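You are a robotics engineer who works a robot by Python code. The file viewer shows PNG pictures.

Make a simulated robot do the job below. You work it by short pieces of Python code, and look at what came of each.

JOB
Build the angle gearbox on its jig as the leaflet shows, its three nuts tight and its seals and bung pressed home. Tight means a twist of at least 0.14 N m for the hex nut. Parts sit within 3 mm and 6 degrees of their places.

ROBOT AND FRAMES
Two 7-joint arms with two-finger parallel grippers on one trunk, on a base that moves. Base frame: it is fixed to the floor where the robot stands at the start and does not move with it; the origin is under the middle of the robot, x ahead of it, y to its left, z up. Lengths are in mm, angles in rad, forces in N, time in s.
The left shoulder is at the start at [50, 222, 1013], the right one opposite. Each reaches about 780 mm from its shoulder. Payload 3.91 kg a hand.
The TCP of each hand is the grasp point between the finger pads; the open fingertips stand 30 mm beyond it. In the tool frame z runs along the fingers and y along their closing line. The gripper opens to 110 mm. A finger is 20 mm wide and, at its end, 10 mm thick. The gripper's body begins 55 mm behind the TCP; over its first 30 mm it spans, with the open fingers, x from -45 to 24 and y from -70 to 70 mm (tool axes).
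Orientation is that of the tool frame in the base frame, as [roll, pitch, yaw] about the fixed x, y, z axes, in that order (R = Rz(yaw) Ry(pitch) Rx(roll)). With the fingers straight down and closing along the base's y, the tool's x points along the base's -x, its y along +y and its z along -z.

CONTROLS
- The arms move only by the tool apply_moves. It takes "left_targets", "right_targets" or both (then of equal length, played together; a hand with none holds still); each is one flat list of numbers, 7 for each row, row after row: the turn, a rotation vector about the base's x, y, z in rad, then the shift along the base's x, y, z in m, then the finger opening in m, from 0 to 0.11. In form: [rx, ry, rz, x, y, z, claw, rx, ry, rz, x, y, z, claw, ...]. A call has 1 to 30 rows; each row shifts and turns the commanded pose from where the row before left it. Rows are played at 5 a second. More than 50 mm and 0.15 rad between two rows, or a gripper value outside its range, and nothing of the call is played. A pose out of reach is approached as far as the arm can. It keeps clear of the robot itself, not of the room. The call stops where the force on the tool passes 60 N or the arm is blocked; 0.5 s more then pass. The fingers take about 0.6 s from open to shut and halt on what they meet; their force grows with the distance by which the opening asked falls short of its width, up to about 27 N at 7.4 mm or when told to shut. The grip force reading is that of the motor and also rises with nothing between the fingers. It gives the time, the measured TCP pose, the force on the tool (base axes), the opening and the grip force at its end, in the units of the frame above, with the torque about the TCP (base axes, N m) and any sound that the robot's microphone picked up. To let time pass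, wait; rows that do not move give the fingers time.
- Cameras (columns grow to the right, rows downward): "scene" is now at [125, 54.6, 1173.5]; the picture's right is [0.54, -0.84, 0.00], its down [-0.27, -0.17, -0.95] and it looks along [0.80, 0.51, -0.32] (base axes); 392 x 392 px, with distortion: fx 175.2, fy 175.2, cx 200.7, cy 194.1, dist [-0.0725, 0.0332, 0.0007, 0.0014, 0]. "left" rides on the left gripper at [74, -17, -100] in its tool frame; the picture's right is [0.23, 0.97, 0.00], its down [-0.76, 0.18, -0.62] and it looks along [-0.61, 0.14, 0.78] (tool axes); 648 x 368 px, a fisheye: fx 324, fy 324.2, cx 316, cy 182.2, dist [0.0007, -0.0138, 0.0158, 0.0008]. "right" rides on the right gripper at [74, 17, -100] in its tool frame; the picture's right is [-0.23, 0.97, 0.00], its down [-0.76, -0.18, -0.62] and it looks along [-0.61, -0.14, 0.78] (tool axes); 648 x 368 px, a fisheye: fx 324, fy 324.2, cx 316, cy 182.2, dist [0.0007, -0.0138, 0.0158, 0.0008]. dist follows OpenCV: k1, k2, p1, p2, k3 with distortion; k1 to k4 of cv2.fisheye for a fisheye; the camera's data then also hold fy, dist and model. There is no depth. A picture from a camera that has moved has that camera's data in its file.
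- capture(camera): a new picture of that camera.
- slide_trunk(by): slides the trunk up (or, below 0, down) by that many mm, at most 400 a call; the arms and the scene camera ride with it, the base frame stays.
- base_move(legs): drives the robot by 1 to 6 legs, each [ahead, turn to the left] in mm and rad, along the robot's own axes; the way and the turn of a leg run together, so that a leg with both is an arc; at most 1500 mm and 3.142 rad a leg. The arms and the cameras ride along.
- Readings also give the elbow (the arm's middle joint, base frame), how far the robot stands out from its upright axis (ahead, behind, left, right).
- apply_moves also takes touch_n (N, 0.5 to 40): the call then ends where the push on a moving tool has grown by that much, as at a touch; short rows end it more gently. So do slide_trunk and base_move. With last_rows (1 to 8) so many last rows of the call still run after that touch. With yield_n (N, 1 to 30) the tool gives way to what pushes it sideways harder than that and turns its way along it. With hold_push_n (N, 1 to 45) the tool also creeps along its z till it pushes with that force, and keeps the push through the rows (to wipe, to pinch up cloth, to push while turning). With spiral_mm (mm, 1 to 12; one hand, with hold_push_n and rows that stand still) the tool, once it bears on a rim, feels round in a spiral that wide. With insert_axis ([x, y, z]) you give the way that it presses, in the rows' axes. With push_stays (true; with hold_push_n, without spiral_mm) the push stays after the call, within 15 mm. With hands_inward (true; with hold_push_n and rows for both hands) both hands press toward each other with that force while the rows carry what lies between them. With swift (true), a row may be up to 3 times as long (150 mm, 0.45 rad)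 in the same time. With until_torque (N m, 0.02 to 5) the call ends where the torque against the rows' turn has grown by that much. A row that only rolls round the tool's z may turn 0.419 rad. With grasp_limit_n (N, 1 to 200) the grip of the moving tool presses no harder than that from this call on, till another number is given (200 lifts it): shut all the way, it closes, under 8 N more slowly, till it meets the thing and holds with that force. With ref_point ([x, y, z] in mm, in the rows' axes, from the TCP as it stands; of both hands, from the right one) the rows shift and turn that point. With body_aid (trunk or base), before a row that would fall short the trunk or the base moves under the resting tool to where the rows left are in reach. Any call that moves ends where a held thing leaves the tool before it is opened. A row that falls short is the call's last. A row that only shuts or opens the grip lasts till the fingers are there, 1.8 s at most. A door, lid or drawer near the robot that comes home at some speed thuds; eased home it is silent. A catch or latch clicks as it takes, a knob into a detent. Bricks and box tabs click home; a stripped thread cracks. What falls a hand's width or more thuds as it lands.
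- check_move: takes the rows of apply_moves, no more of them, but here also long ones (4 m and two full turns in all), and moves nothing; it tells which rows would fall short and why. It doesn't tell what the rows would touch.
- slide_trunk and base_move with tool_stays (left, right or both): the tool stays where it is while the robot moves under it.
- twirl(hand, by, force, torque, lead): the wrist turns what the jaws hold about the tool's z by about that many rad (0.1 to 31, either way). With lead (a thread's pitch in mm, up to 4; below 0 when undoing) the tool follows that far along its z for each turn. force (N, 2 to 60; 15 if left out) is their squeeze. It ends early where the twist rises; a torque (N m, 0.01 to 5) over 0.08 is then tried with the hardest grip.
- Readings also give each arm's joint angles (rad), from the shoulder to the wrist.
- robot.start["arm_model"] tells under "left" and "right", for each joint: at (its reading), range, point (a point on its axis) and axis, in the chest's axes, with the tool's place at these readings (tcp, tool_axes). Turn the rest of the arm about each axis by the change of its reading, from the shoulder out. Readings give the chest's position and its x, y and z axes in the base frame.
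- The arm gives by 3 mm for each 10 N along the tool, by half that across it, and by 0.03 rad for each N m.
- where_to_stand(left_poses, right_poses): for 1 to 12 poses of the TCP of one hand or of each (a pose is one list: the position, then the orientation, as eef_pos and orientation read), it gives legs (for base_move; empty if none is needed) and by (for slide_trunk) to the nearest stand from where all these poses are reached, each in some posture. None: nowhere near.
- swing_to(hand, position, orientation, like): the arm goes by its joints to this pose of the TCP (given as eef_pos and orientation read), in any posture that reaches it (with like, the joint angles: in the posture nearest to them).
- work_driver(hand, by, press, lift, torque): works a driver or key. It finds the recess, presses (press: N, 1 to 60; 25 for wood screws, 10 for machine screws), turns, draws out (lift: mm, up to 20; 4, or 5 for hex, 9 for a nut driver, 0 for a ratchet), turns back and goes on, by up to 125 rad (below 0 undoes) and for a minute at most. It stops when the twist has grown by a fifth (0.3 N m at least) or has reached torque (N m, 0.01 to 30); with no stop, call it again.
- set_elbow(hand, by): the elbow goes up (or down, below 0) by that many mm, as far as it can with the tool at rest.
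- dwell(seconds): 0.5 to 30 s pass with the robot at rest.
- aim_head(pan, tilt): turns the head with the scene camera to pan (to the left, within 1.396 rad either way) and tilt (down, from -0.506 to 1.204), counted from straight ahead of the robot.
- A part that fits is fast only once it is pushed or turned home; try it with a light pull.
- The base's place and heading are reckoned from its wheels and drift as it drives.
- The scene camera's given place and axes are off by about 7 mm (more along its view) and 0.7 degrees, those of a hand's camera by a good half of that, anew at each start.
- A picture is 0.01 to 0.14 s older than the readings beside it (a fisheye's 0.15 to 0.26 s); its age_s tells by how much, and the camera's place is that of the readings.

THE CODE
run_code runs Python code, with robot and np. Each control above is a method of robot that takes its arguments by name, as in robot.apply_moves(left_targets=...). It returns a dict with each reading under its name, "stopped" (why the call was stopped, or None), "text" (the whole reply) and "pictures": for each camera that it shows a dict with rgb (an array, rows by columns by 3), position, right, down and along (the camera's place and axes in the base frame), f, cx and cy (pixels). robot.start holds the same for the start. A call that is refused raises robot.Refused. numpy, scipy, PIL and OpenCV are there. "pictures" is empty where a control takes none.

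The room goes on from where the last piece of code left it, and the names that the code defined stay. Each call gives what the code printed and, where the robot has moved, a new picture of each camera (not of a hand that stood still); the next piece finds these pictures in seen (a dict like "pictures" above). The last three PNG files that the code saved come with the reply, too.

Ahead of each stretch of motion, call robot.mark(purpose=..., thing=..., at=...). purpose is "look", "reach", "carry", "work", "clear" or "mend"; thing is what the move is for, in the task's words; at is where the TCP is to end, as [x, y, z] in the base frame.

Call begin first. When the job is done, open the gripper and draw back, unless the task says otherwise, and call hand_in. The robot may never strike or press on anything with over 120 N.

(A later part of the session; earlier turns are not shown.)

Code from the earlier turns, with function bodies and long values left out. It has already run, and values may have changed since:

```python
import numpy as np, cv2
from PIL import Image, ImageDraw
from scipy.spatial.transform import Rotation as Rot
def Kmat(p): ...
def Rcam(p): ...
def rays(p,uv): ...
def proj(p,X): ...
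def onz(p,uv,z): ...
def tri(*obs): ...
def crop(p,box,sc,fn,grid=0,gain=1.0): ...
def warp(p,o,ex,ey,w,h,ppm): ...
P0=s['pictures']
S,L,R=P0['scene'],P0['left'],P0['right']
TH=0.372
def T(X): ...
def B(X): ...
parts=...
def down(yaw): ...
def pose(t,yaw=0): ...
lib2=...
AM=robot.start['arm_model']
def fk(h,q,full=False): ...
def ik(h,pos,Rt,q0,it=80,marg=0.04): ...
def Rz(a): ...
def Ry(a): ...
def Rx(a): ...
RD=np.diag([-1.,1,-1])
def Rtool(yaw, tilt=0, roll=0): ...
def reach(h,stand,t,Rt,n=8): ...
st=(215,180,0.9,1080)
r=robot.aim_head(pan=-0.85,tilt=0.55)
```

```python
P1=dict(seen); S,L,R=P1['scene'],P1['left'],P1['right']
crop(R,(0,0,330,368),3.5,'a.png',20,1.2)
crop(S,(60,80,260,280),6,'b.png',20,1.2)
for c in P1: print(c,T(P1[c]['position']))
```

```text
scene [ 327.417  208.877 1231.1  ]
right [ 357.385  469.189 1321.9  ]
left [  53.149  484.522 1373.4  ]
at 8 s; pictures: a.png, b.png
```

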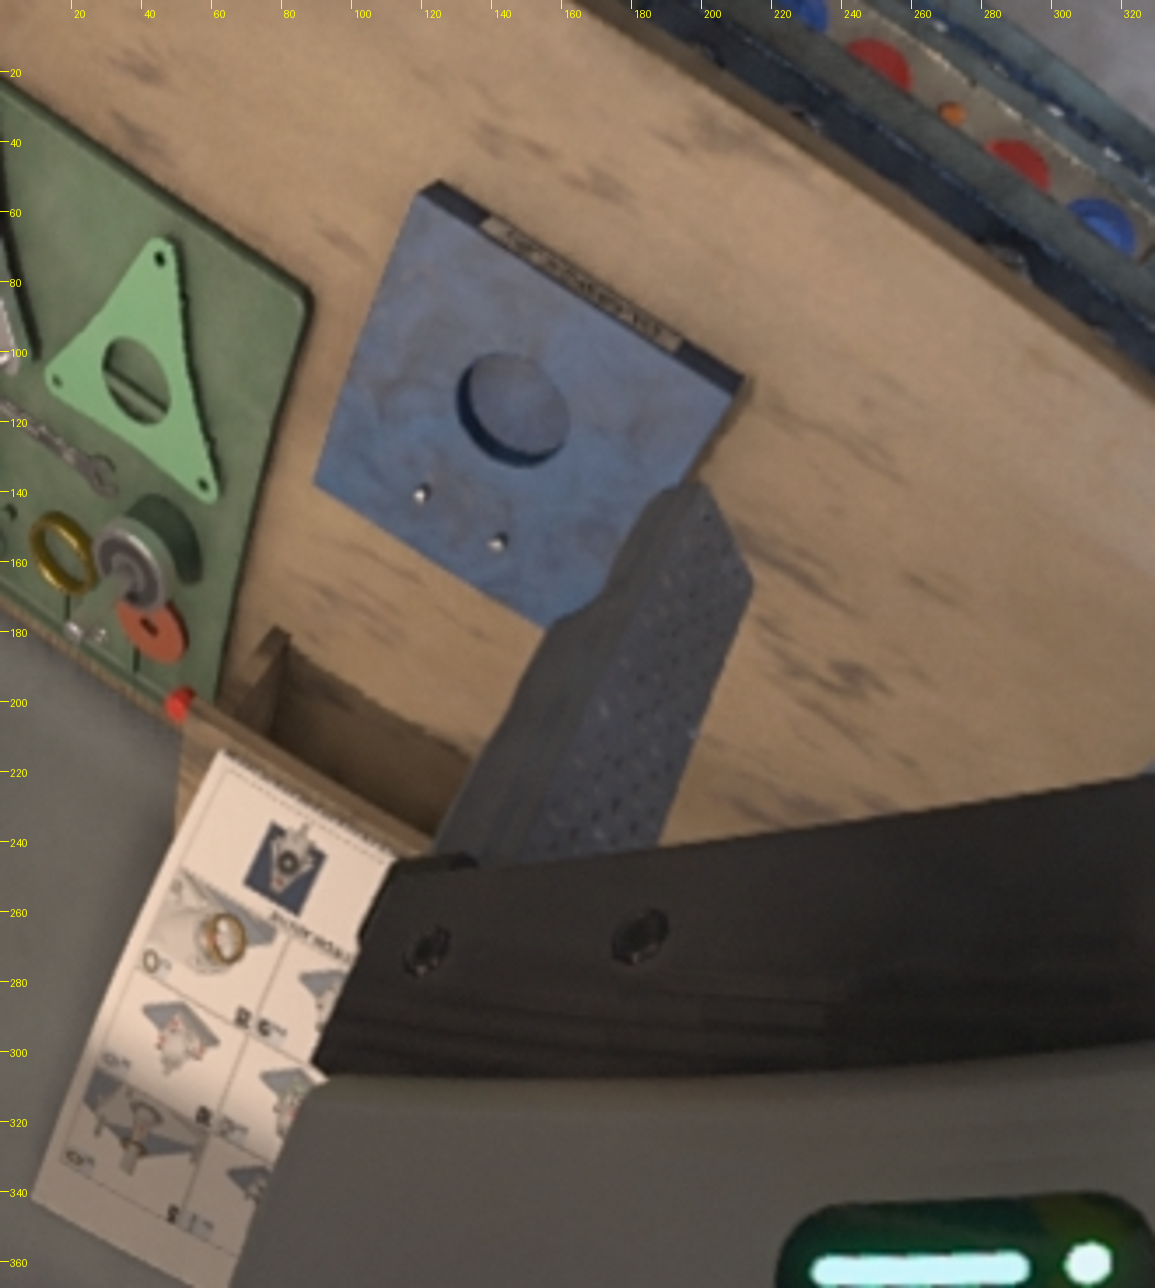

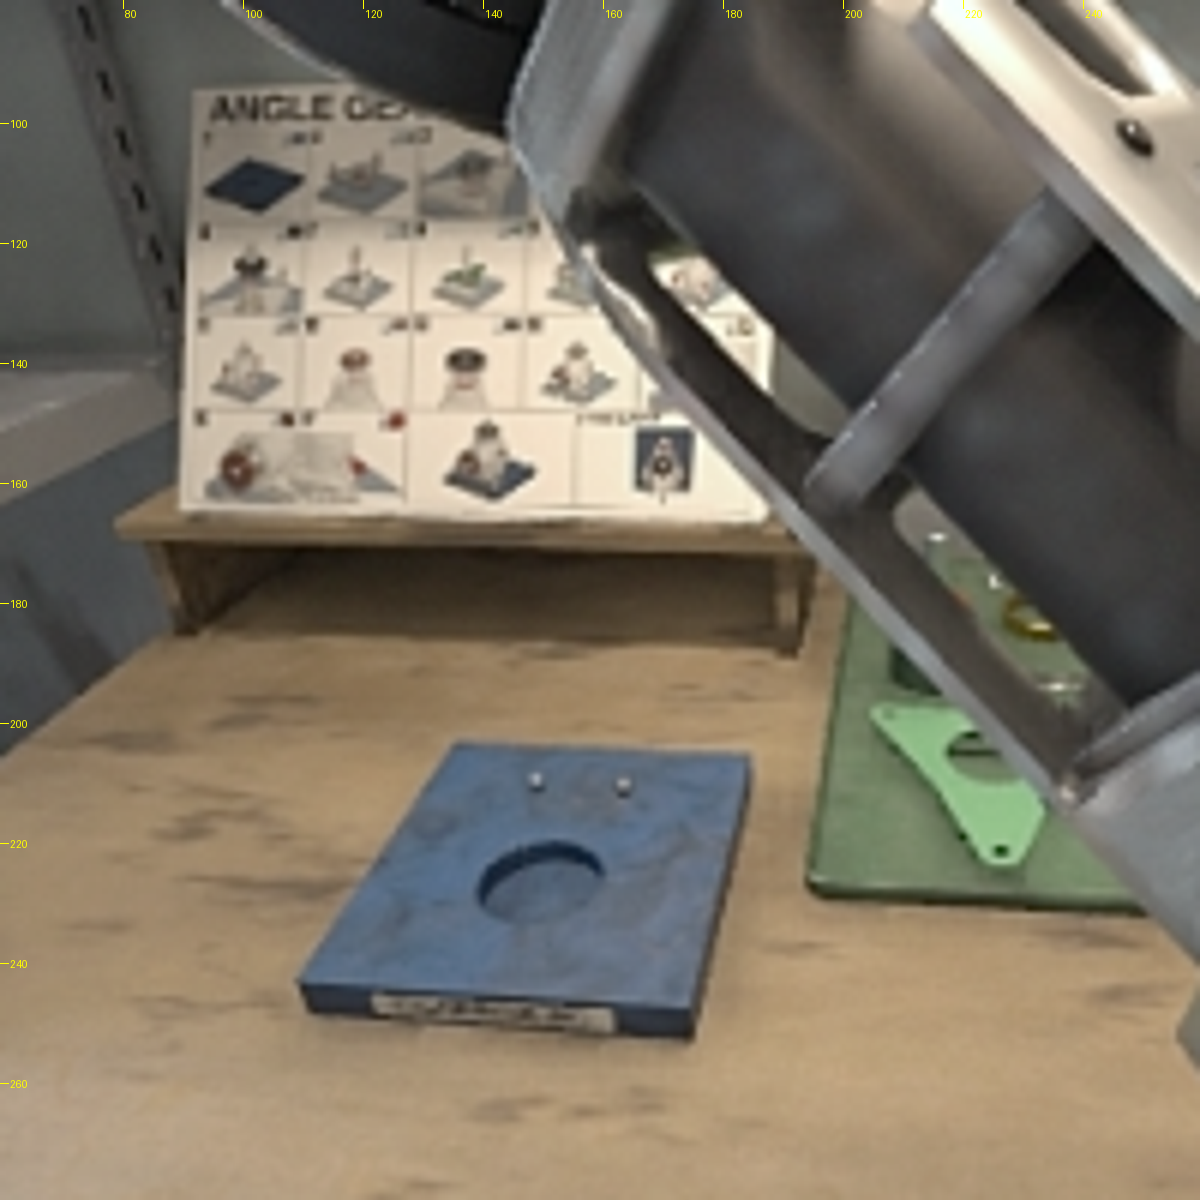

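```python
def tt(*o): X,e=tri(*o); return T(X),e
print('jig FR',tt((S,(175,247.3)),(R,(118.5,55))))
print('jig BR',tt((S,(184.3,205.3)),(R,(89.3,137.3))))
print('jig FL',tt((S,(109.3,243)),(R,(208.5,113))))
print('pinR',tt((S,(163.3,210)),(R,(120,141))))
print('pinL',tt((S,(148.7,209.3)),(R,(142,154.7))))
print('leaf BR',tt((S,(187,166)),(R,(62.5,214))))
print('gasket hole',tt((S,(226.3,221.3)),(R,(45,73.3))))
print('table FL',tt((S,(0,280)),(R,(391,159))), T(onz(R,[(391,159),(180,8),(328,113)],866)))
lib3=r'''
ST={}
def upd(r):
    for k,v in r.items():
        if k not in('pictures','text'): ST[k]=v
    return r
RT=Rz(TH)
def cur(h='right'):
    return T(ST[h+'_eef_pos']), RT.T@Rot.from_euler('xyz',ST[h+'_orientation']).as_matrix()
def rpy(Rt): return [float(x) for x in Rot.from_matrix(RT@Rt).as_euler('xyz')]
def mark(purpose,thing,t): robot.mark(purpose=purpose,thing=thing,at=[round(float(x),1) for x in B(t)])
GAP={'left':110.,'right':110.}
def mkrows(h,wps,start=None,step=40,rstep=0.13):
    # wps: list of (pos,R,gap[,step]) in table axes
    p,Rm=start if start else cur(h); g=GAP[h]; rows=[]
    for w in wps:
        p2=p if w[0] is None else np.array(w[0],float); R2=Rm if w[1] is None else w[1]; g2=g if w[2] is None else w[2]
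        st=w[3] if len(w)>3 else step
        rv=Rot.from_matrix(R2@Rm.T).as_rotvec(); d=p2-p
        n=max(1,int(np.ceil(np.linalg.norm(d)/st-1e-6)),int(np.ceil(np.linalg.norm(rv)/rstep-1e-6)))
        for i in range(n):
            rows.append(list(RT@rv/n)+list(RT@d/n/1000)+[(g+(g2-g)*(i+1)/n)/1000])
        p,Rm,g=p2,R2,g2
    return rows,g
def flat(rows): return [float(x) for r in rows for x in r]
def rep(r,h='right',full=False):
    p,Rm=cur(h)
    f=RT.T@np.array(r[h+'_wrist_force']); tq=RT.T@np.array(r[h+'_wrist_torque'])
    print(f"[{r.get('clock')}] {h} pos {np.round(p,1)} z {np.round(Rm[:,2],3)} y {np.round(Rm[:,1],3)} F {np.round(f,1)} Tq {np.round(tq,2)} gap {r[h+'_finger_gap']} grip {r[h+'_grip_force']} stop {r['stopped']}")
    known=('clock','left_','right_','trunk tr','robot x','stands out','chest','head pan')
    ex=[l for l in r['text'].split('\n') if not l.startswith(known) or ('mean' in l and l.startswith(h))]
    print('   q',r[h+'_joint angles'],'elbow',np.round(T(r[h+'_elbow'])),' | '.join(ex))
def chk(h,wps,**k):
    rows,g=mkrows(h,wps,**k); r=robot.check_move(**{h+'_targets':flat(rows[:30])}); print(len(rows),'rows:',r['text']); return r
def go(h,wps,step=40,rstep=0.13,hold=0,start=None,**k):
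    rows,g=mkrows(h,wps,start=start,step=step,rstep=rstep)
    rows+= [[0]*6+[g/1000]]*hold
    while rows:
        r=upd(robot.apply_moves(**{h+'_targets':flat(rows[:30])},**k)); GAP[h]=rows[:30][-1][6]*1000; rows=rows[30:]
        if r['stopped']: break
    rep(r,h); return r
def cap(c):
    r=robot.capture(camera=c); return r['pictures'][c]
CAMOFF={'right':np.array([74,17,-100.]),'left':np.array([74,-17,-100.])}
CAMR={'right':np.array([[-.2274,.9738,0],[-.7622,-.1781,-.6225],[-.6062,-.1415,.7827]]).T,'left':np.array([[.2274,.9738,0],[-.7622,.1781,-.6225],[-.6062,.1415,.7827]]).T}
def vcam(h,t,Rt):
    p=dict(P0[h]); p['position']=B(np.array(t)+Rt@CAMOFF[h]); M=RT@Rt@CAMR[h]; p['right'],p['down'],p['along']=M.T; return p
'''
open('lib3.py','w').write(lib3); exec(lib3)
upd(r); print(cur())
LEAF=np.array([[960,712,970],[960,295,970],[1045,712,1235],[1045,295,1235],[1002,503,1102]])
for t,Rt in [([800,490,1130],Rtool(0.0,1.15)),([810,480,1140],Rtool(0.2,1.2)),([830,500,1150],Rtool(0.1,1.25))]:
    v=vcam('right',t,Rt); print(T(v['position'])); print(proj(v,B(LEAF)))
    chk('right',[(t,Rt,None)])
```

```text
jig FR (array([632.628, 296.121, 878.555]), [1.39, 1.39])
jig BR (array([814.313, 297.77 , 883.973]), [0.98, 0.98])
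jig FL (array([632.066, 474.922, 879.617]), [1.3, 1.3])
pinR (array([775.06 , 361.174, 889.031]), [1.66, 1.66])
pinL (array([774.447, 410.037, 889.579]), [1.82, 1.82])
leaf BR (array([971.344, 306.527, 962.718]), [1.75, 1.75])
gasket hole (array([752.95 , 157.035, 872.656]), [0.8, 0.8])
table FL (array([580.389, 854.743, 728.363]), [15.68, 15.68]) [[516.631 767.56  866.   ]
 [517.297 349.591 866.   ]
 [520.582 626.624 866.   ]]
(array([ 415.78 ,  515.963, 1220.4  ]), array([[-0.609, -0.794,  0.002],
       [-0.794,  0.609, -0.   ],
       [-0.001, -0.002, -1.   ]]))
[ 678.496  507.    1103.304]
[[518.887 -59.08 ]
 [118.228  28.822]
 [521.497 177.839]
 [207.555 233.613]
 [342.247  97.359]]
12 rows: every row is in reach
[ 688.997  472.817 1107.265]
[[483.539 -66.347]
 [ 68.3    13.745]
 [481.858 159.395]
 [166.14  237.007]
 [308.579  83.579]]
11 rows: every row is in reach
[ 710.661  505.112 1111.307]
[[ 499.403 -102.918]
 [  55.211    1.218]
 [ 498.651  148.324]
 [ 163.699  221.07 ]
 [ 302.803   63.307]]
12 rows: every row is in reach
at 8 s; pictures: scene
```

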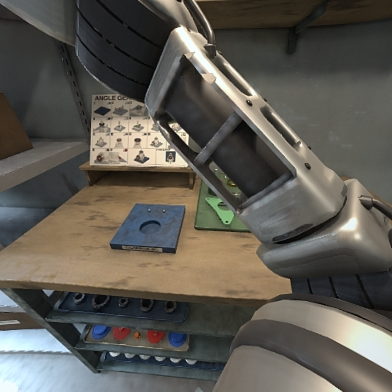

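```python
LEAF=np.array([[968,712,965],[968,305,965],[1050,712,1210],[1050,305,1210],[1005,508,1090]])
t,Rt=[800,500,1115],Rtool(0.0,1.02)
v=vcam('right',t,Rt); print(T(v['position'])); print(proj(v,B(LEAF)))
chk('right',[(t,Rt,None)])
mark('look','leaflet',t)
r=go('right',[(t,Rt,None)],step=45,hold=1)
p=cap('right'); PL1=p
crop(p,(60,0,600,260),3,'a.png')
```

```text
[ 676.06   517.    1104.281]
[[508.648 -21.604]
 [136.469  58.806]
 [518.848 197.484]
 [209.804 251.069]
 [343.328 127.158]]
11 rows: every row is in reach
[10.7] right pos [ 799.9  498.8 1114.9] z [ 0.851  0.002 -0.526] y [-0.002  1.     0.001] F [ 0.9  0.5 -0.7] Tq [-0.03  0.03 -0.03] gap 109.8 grip 0.1 stop None
   q [2.171, 0.36, -2.185, 1.269, 1.199, -1.52, 1.707] elbow [ 633.  213. 1244.] right joints allow a turn about the tool's z of: [1.396, -4.712]
at 11 s; pictures: scene, right, a.png
```

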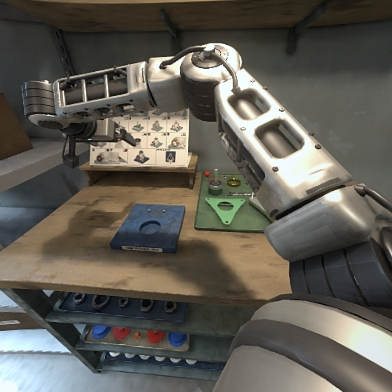

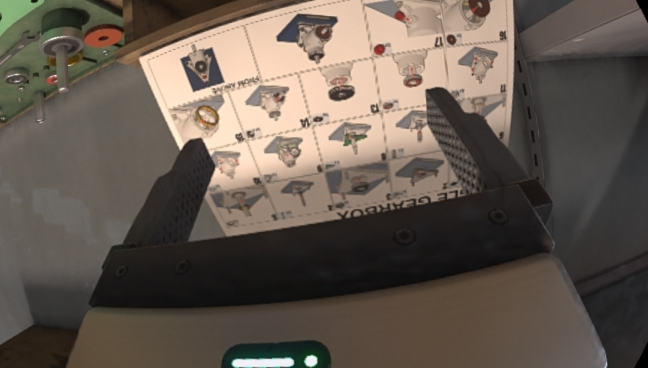

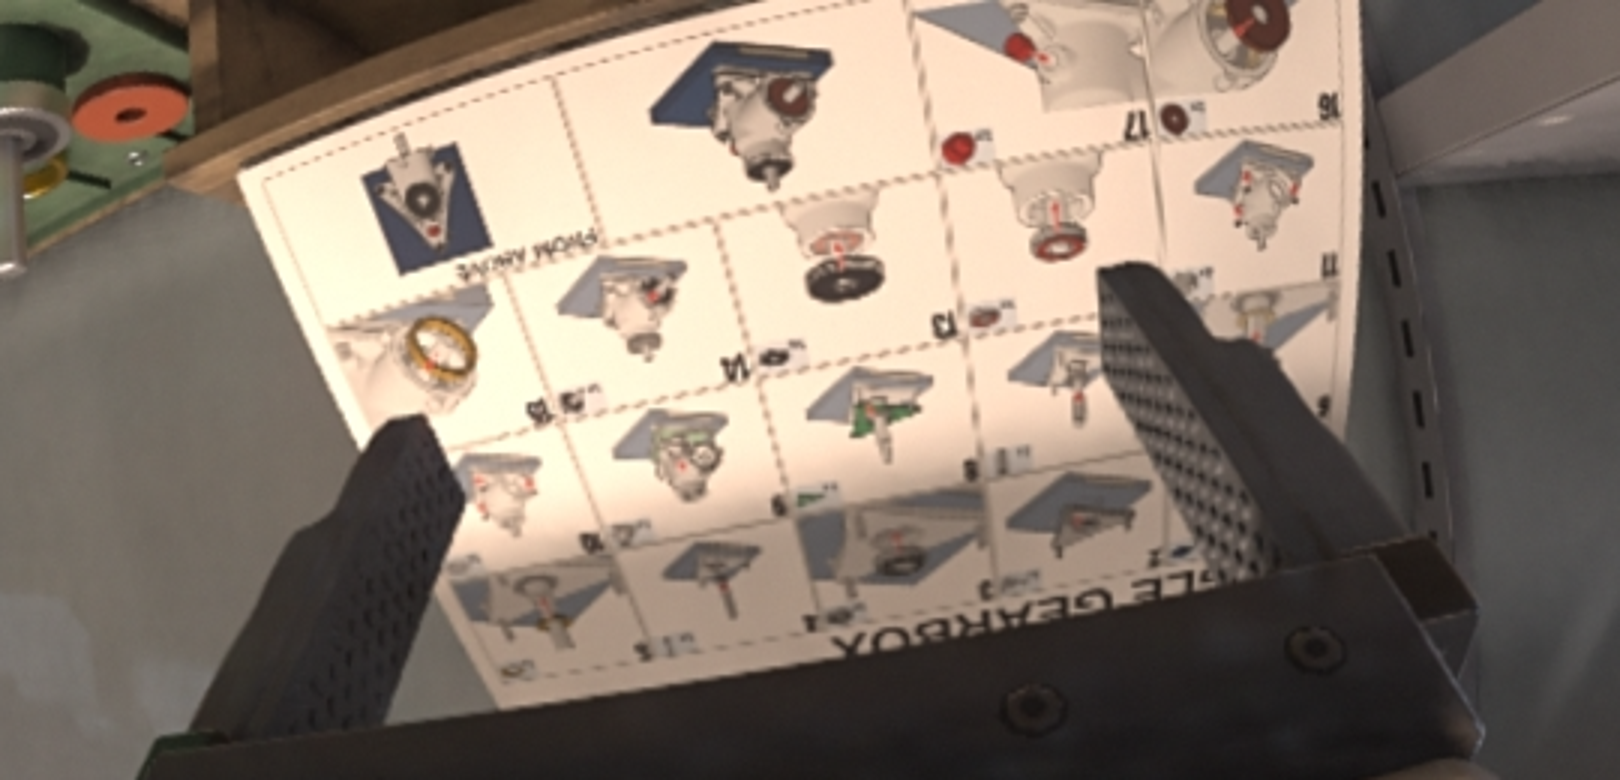

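```python
S=P1['scene']; R1=P1['right']
print('BR',tt((S,(187,166)),(R1,(62.5,214)),(PL1,(139.5,57.5))))
print('TR',tt((R1,(8.5,341)),(P0['scene'],(181.5,127))))
print('FROM ABOVE centre',tt((S,(169.8,157)),(R1,(82,245.7)),(PL1,(201,66.5))))
print('ring15',tt((R1,(64,267)),(PL1,(207,115.5))))
print('p5',tt((R1,(40,319.5)),(PL1,(243.5,201))))
print('p16',tt((S,(98.7,157.7)),(PL1,(479.5,4.5))))
print('p13',tt((S,(137,139.5)),(PL1,(341,93))))
print('p12',tt((S,(118.5,139.5)),(PL1,(412.3,80))))
print('p2',tt((S,(119.3,108)),(PL1,(425,173))))
```

```text
BR (array([970.937, 306.537, 963.651]), [1.19, 2.38, 1.31])
TR (array([1109.748,  308.419, 1219.776]), [0.6, 0.6])
FROM ABOVE centre (array([984.895, 375.994, 995.196]), [0.74, 1.82, 1.31])
ring15 (array([1012.104,  361.133, 1045.111]), [0.86, 0.86])
p5 (array([1072.291,  358.454, 1154.714]), [3.54, 3.54])
p16 (array([972.451, 670.569, 992.933]), [0.55, 0.55])
p13 (array([1019.684,  513.318, 1054.889]), [0.61, 0.61])
p12 (array([1018.084,  591.49 , 1054.912]), [0.99, 0.99])
p2 (array([1103.015,  603.672, 1166.422]), [0.4, 0.4])
at 11 s; pictures: none, as the robot has not moved
```

```python
lean=0.495; eup=np.array([np.sin(lean),0,np.cos(lean)]); nl=np.array([-np.cos(lean),0,np.sin(lean)])
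LO=np.array([968,726,962.])+297*eup
def leaf(p,ppm=4,box=(0,0,420,297),fn='a.png',gain=1):
    o=LO+box[0]*np.array([0,-1,0])-box[1]*eup
    a=warp(p,B(o),B([0,-1,0]),B(-eup),box[2]-box[0],box[3]-box[1],ppm)
    if gain!=1: a=(255*(a/255.)**(1/gain)).astype(np.uint8)
    Image.fromarray(a).save(fn); return a
def LP(x,y): return LO+x*np.array([0,-1,0])-y*eup
leaf(PL1)
def lookpose(target,dist,Rt,uv=(316,85),h='right'):
    v=vcam(h,[0,0,0],Rt); d=T(rays(v,uv)[0]); cam=np.array(target)-dist*d
    return cam-Rt@CAMOFF[h]
for (x,y) in [(115,95),(305,95),(115,220),(305,220)]:
    Rt=Rtool(0.1,0.72); t=lookpose(LP(x,y),200,Rt)
    tips=[t+Rt@[0,sy*60,30] for sy in(-1,1)]
    print(t,[ (tp-LO)@nl for tp in tips], len(reach('right',(205.7,170.4,0.916,1092),t,Rt)))
    v=vcam('right',t,Rt); print(proj(v,B([LP(x+a,y+b) for a in(-105,105) for b in(-62,62)])).round().tolist())
```

```text
[1009.764  605.076 1206.755] [np.float64(46.21030726927284), np.float64(56.7523412107027)] 0
[[480.0, 157.0], [459.0, -23.0], [183.0, 205.0], [144.0, 30.0]]
[1009.764  415.076 1206.755] [np.float64(46.21030726927284), np.float64(56.7523412107027)] 0
[[480.0, 157.0], [459.0, -23.0], [183.0, 205.0], [144.0, 30.0]]
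[ 950.385  605.076 1096.759] [np.float64(46.21030726927278), np.float64(56.752341210702745)] 0
[[480.0, 157.0], [459.0, -23.0], [183.0, 205.0], [144.0, 30.0]]
[ 950.385  415.076 1096.759] [np.float64(46.21030726927278), np.float64(56.752341210702745)] 6
[[480.0, 157.0], [459.0, -23.0], [183.0, 205.0], [144.0, 30.0]]
at 11 s; pictures: a.png
```

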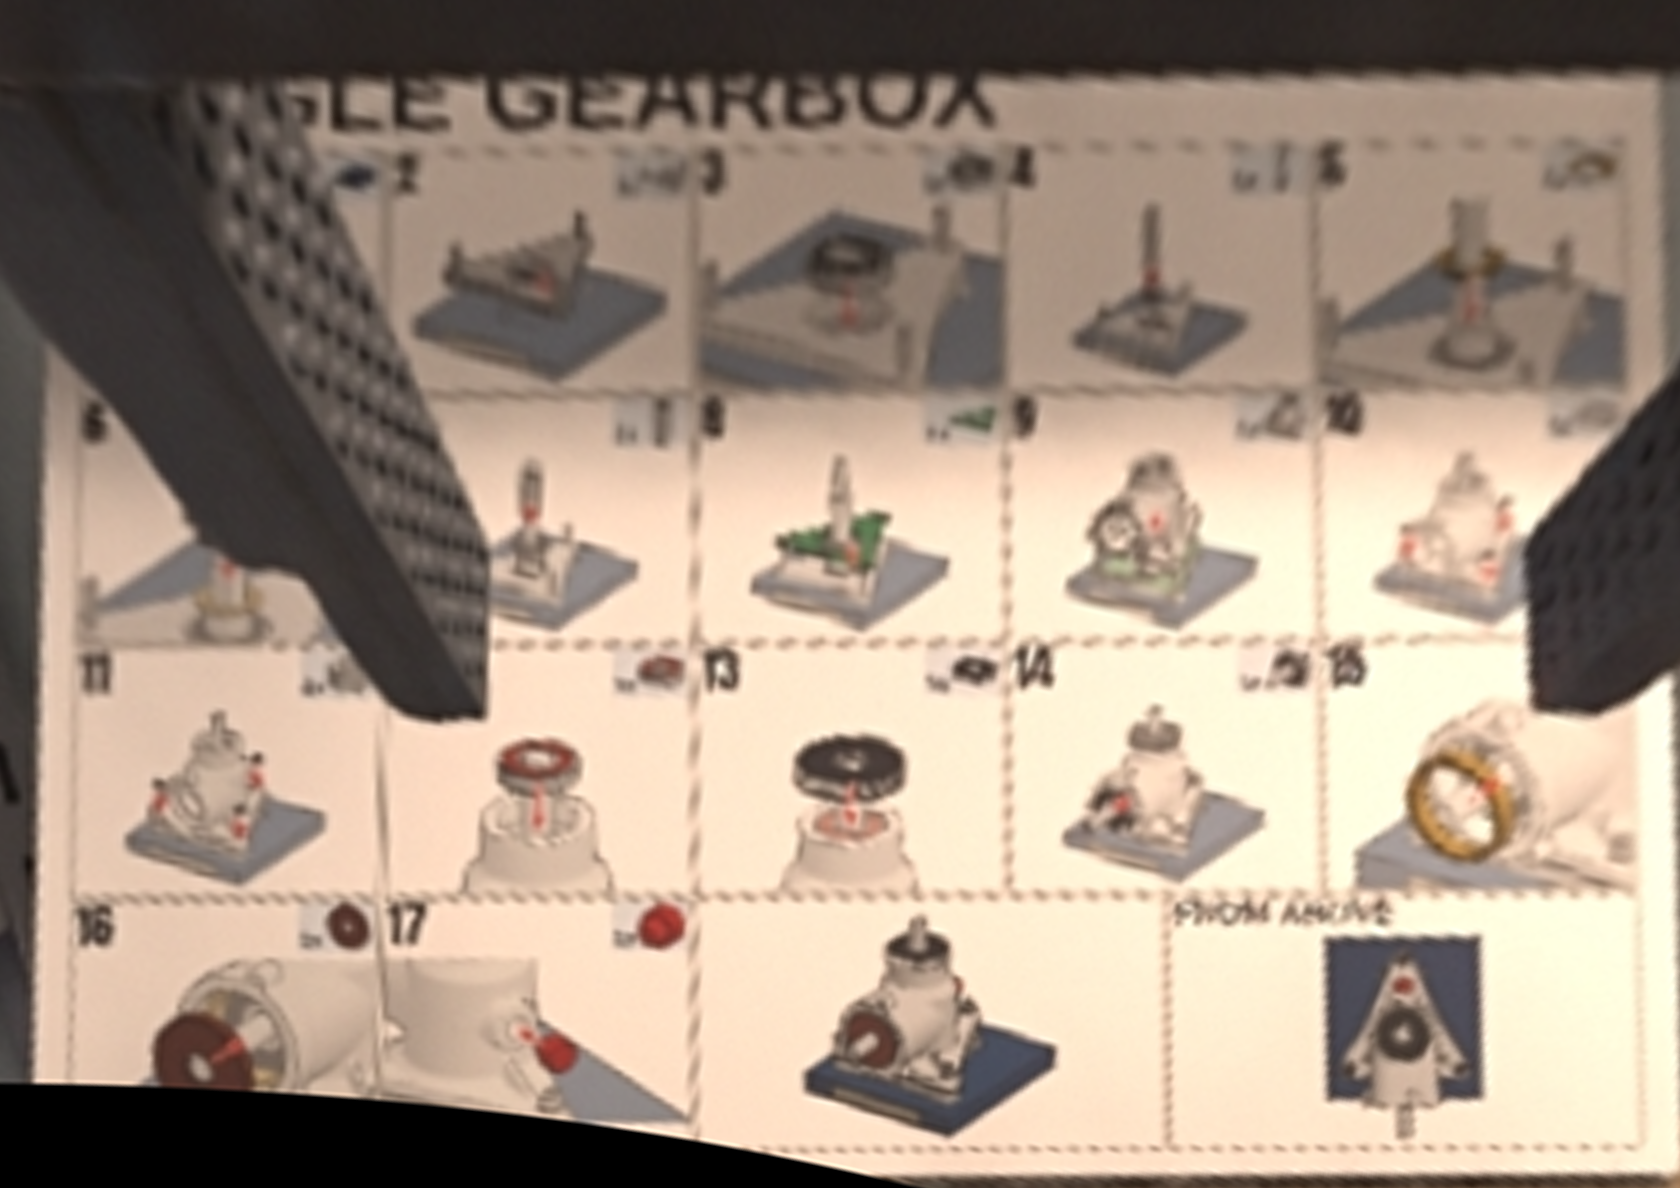

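```python
STAND=(205.7,170.4,0.916,1092)
def reach1(h,stand,t,Rt,q0):
    u,v,hd,zc=stand; Rb=Rz(hd); pos=Rb.T@(np.array(t,float)-[u,v,zc]); return ik(h,pos,Rb.T@Rt,q0)
q0=ST['right_joint angles']
for (x,y) in [(115,100),(300,100),(130,220),(300,220)]:
  for yaw,tilt in [(0.1,0.9),(0.25,1.0),(0.35,1.1),(0.2,1.2)]:
    for dist in (195,215,240):
      Rt=Rtool(yaw,tilt); t=lookpose(LP(x,y),dist,Rt,uv=(316,95))
      q,e=reach1('right',STAND,t,Rt,q0)
      if e<2e-3:
        tips=[t+Rt@[0,sy*65,30] for sy in(-1,1)]
        print((x,y),yaw,tilt,dist,t.round(),[round((tp-LO)@nl) for tp in tips],q.round(2)); break
```

```text
(300, 100) 0.1 0.9 215 [ 980.  420. 1190.] [62, 74] [ 2.1   0.45 -2.11  0.52  1.4  -1.21  0.85]
(300, 100) 0.25 1.0 195 [ 997.  410. 1178.] [34, 62] [ 2.16  0.64 -2.16  0.81  1.32 -1.03  0.89]
(300, 100) 0.35 1.1 195 [ 995.  402. 1171.] [28, 67] [ 2.23  0.77 -2.22  1.04  1.2  -0.89  0.99]
(300, 100) 0.2 1.2 195 [ 989.  412. 1164.] [37, 60] [ 2.2   0.7  -2.29  1.08  0.99 -0.98  1.31]
(130, 220) 0.25 1.0 240 [ 896.  573. 1080.] [76, 105] [ 1.88  0.22 -2.12  0.6   1.23 -1.07  1.21]
(130, 220) 0.35 1.1 195 [ 938.  572. 1065.] [28, 67] [ 1.82  0.27 -2.14  0.54  1.16 -0.84  1.17]
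(130, 220) 0.2 1.2 195 [ 932.  582. 1058.] [37, 60] [ 1.7   0.08 -2.18  0.26  1.08 -0.9   1.28]
(300, 220) 0.1 0.9 195 [ 942.  420. 1079.] [43, 54] [ 2.12  0.67 -2.23  1.13  1.21 -1.18  1.34]
(300, 220) 0.25 1.0 195 [ 940.  410. 1072.] [34, 62] [ 2.18  0.79 -2.29  1.35  1.04 -1.05  1.39]
(300, 220) 0.35 1.1 195 [ 938.  402. 1065.] [28, 67] [ 2.22  0.88 -2.35  1.49  0.86 -0.94  1.48]
(300, 220) 0.2 1.2 195 [ 932.  412. 1058.] [37, 60] [ 2.17  0.76 -2.4   1.48  0.74 -1.1   1.74]
at 11 s; pictures: none, as the robot has not moved
```

```python
for dist in range(200,300,10):
    Rt=Rtool(0.3,1.15); t=lookpose(LP(125,150),dist,Rt,uv=(316,95)); q,e=reach1('right',STAND,t,Rt,q0)
    if e<2e-3 and q[3]>0.45: break
print(dist,t,q,[round((t+Rt@[0,sy*65,30]-LO)@nl) for sy in(-1,1)])
c=chk('right',[(t,Rt,None)])
if 'every row' in c['text']:
    mark('look','leaflet',t); r=go('right',[(t,Rt,None)],step=45,hold=1); PL2=cap('right')
    leaf(PL2,6,(0,20,270,297),'a.png',1.1)
    Rt=Rtool(0.2,1.12); t=lookpose(LP(305,120),205,Rt,uv=(316,95))
    c=chk('right',[(t,Rt,None)])
    if 'every row' in c['text']:
        mark('look','leaflet',t); r=go('right',[(t,Rt,None)],step=45,hold=1); PL3=cap('right')
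        leaf(PL3,6,(150,20,420,260),'b.png',1.1)
```

```text
240 [ 924.33   570.474 1124.593] [ 1.91   0.239 -2.14   0.557  1.141 -0.945  1.183] [70, 104]
4 rows: every row is in reach
[12.8] right pos [ 927.3  571.  1124.8] z [ 0.873  0.268 -0.408] y [-0.293  0.956  0.001] F [-0.4  0.4  0. ] Tq [-0.03 -0.02  0.04] gap 109.8 grip 0.1 stop None
   q [1.887, 0.246, -2.053, 0.543, 1.07, -0.965, 1.164] elbow [ 627.  263. 1175.] right joints allow a turn about the tool's z of: [1.92, -4.189]
5 rows: every row is in reach
[14.2] right pos [ 971.2  405.8 1152.4] z [ 0.881  0.182 -0.436] y [-0.204  0.979 -0.003] F [-0.6 -0.5  0. ] Tq [-0.04 -0.01 -0.03] gap 109.8 grip 0.2 stop None
   q [2.183, 0.766, -2.159, 1.176, 0.986, -1.091, 1.251] elbow [ 685.  108. 1213.] right joints allow a turn about the tool's z of: [1.92, -4.363]
at 14 s; pictures: scene, right, a.png, b.png
```

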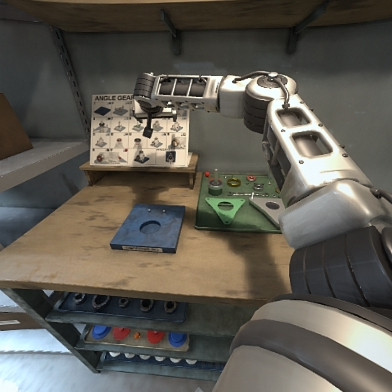

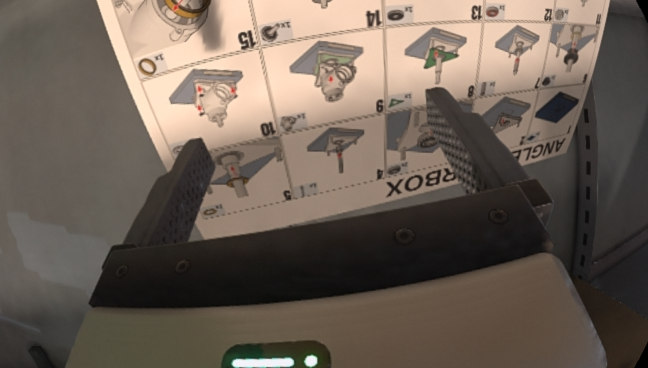

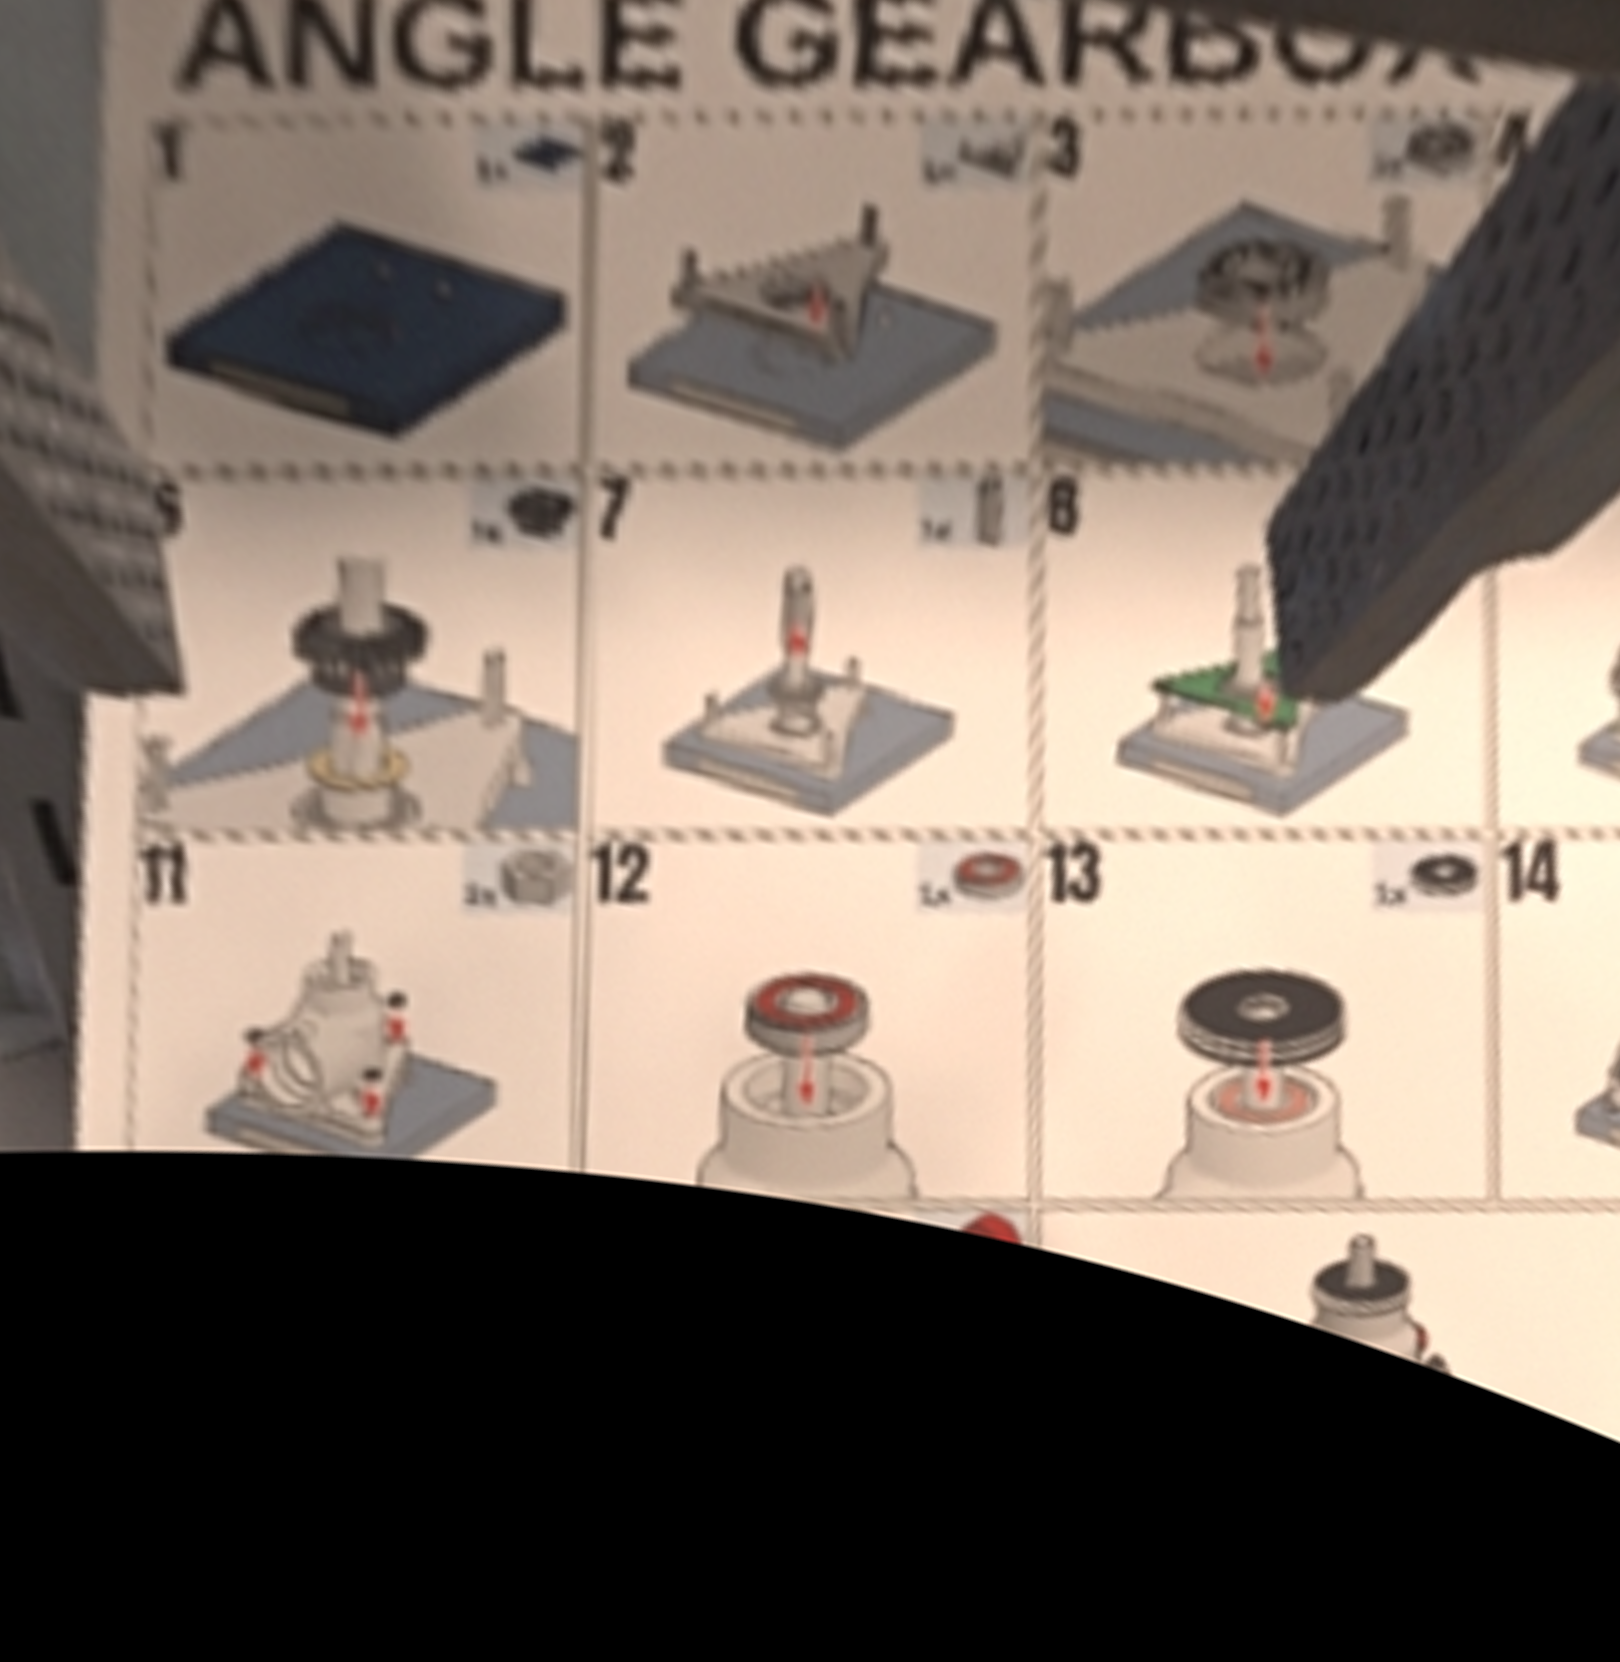

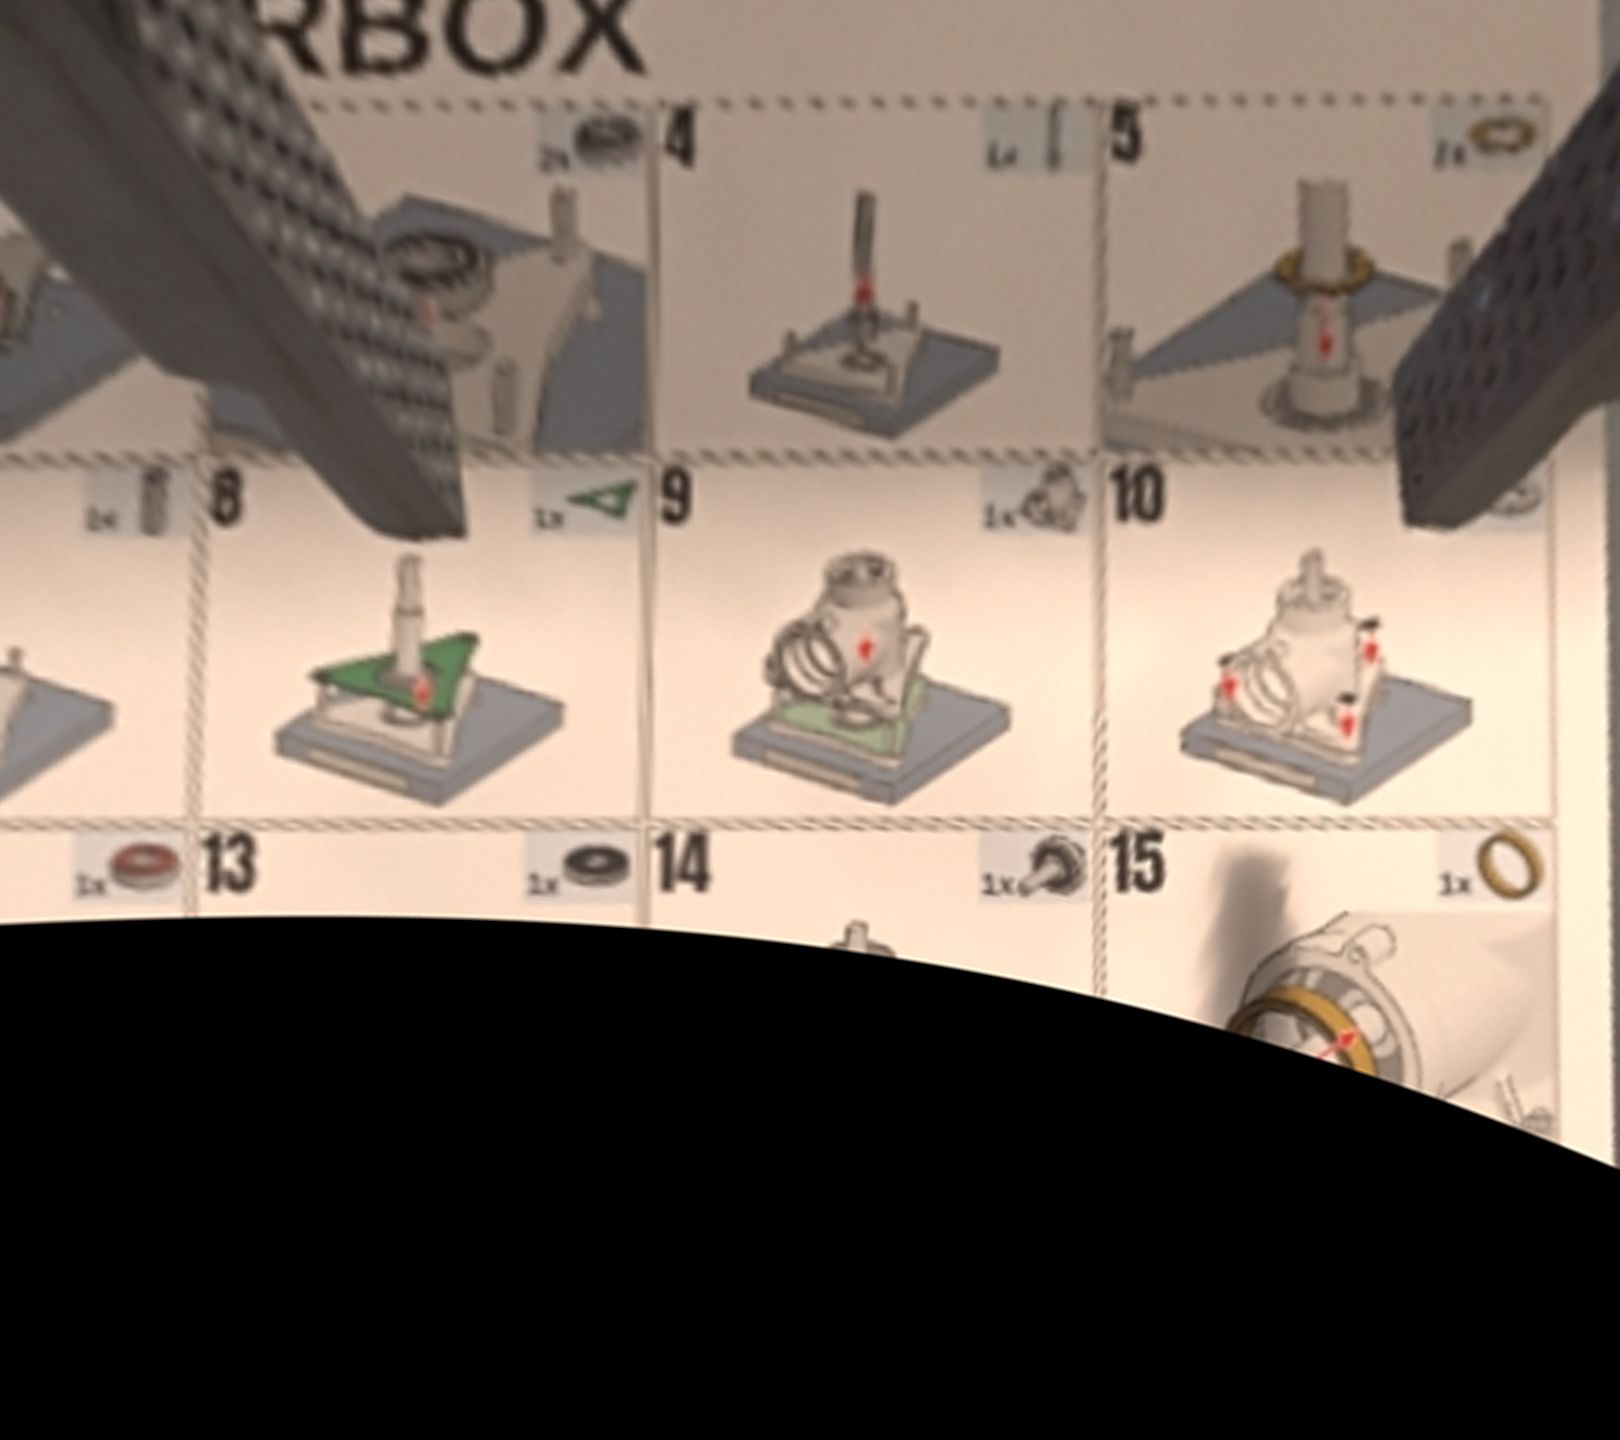

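```python
Rt=Rtool(0.28,1.08); t=lookpose(LP(200,235),215,Rt,uv=(316,85)); print(t,[round((t+Rt@[0,sy*65,30]-LO)@nl) for sy in(-1,1)])
c=chk('right',[(t,Rt,None)])
if 'every row' in c['text']:
    mark('look','leaflet',t); r=go('right',[(t,Rt,None)],step=45,hold=1); PL4=cap('right')
    leaf(PL4,7,(10,150,250,297),'a.png',1.0); leaf(PL4,7,(180,150,420,297),'b.png',1.0)
```

```text
[ 911.278  502.006 1061.964] [52, 84]
4 rows: every row is in reach
[15.5] right pos [ 909.4  501.1 1063.7] z [ 0.848  0.239 -0.473] y [-0.269  0.963  0.005] F [-0.5 -0.   0.4] Tq [-0.01  0.    0.01] gap 109.8 grip 0.2 stop None
   q [1.99, 0.571, -2.143, 1.173, 0.934, -1.089, 1.492] elbow [ 674.  178. 1187.] right joints allow a turn about the tool's z of: [1.745, -4.538]
at 15 s; pictures: scene, right, a.png, b.png
```

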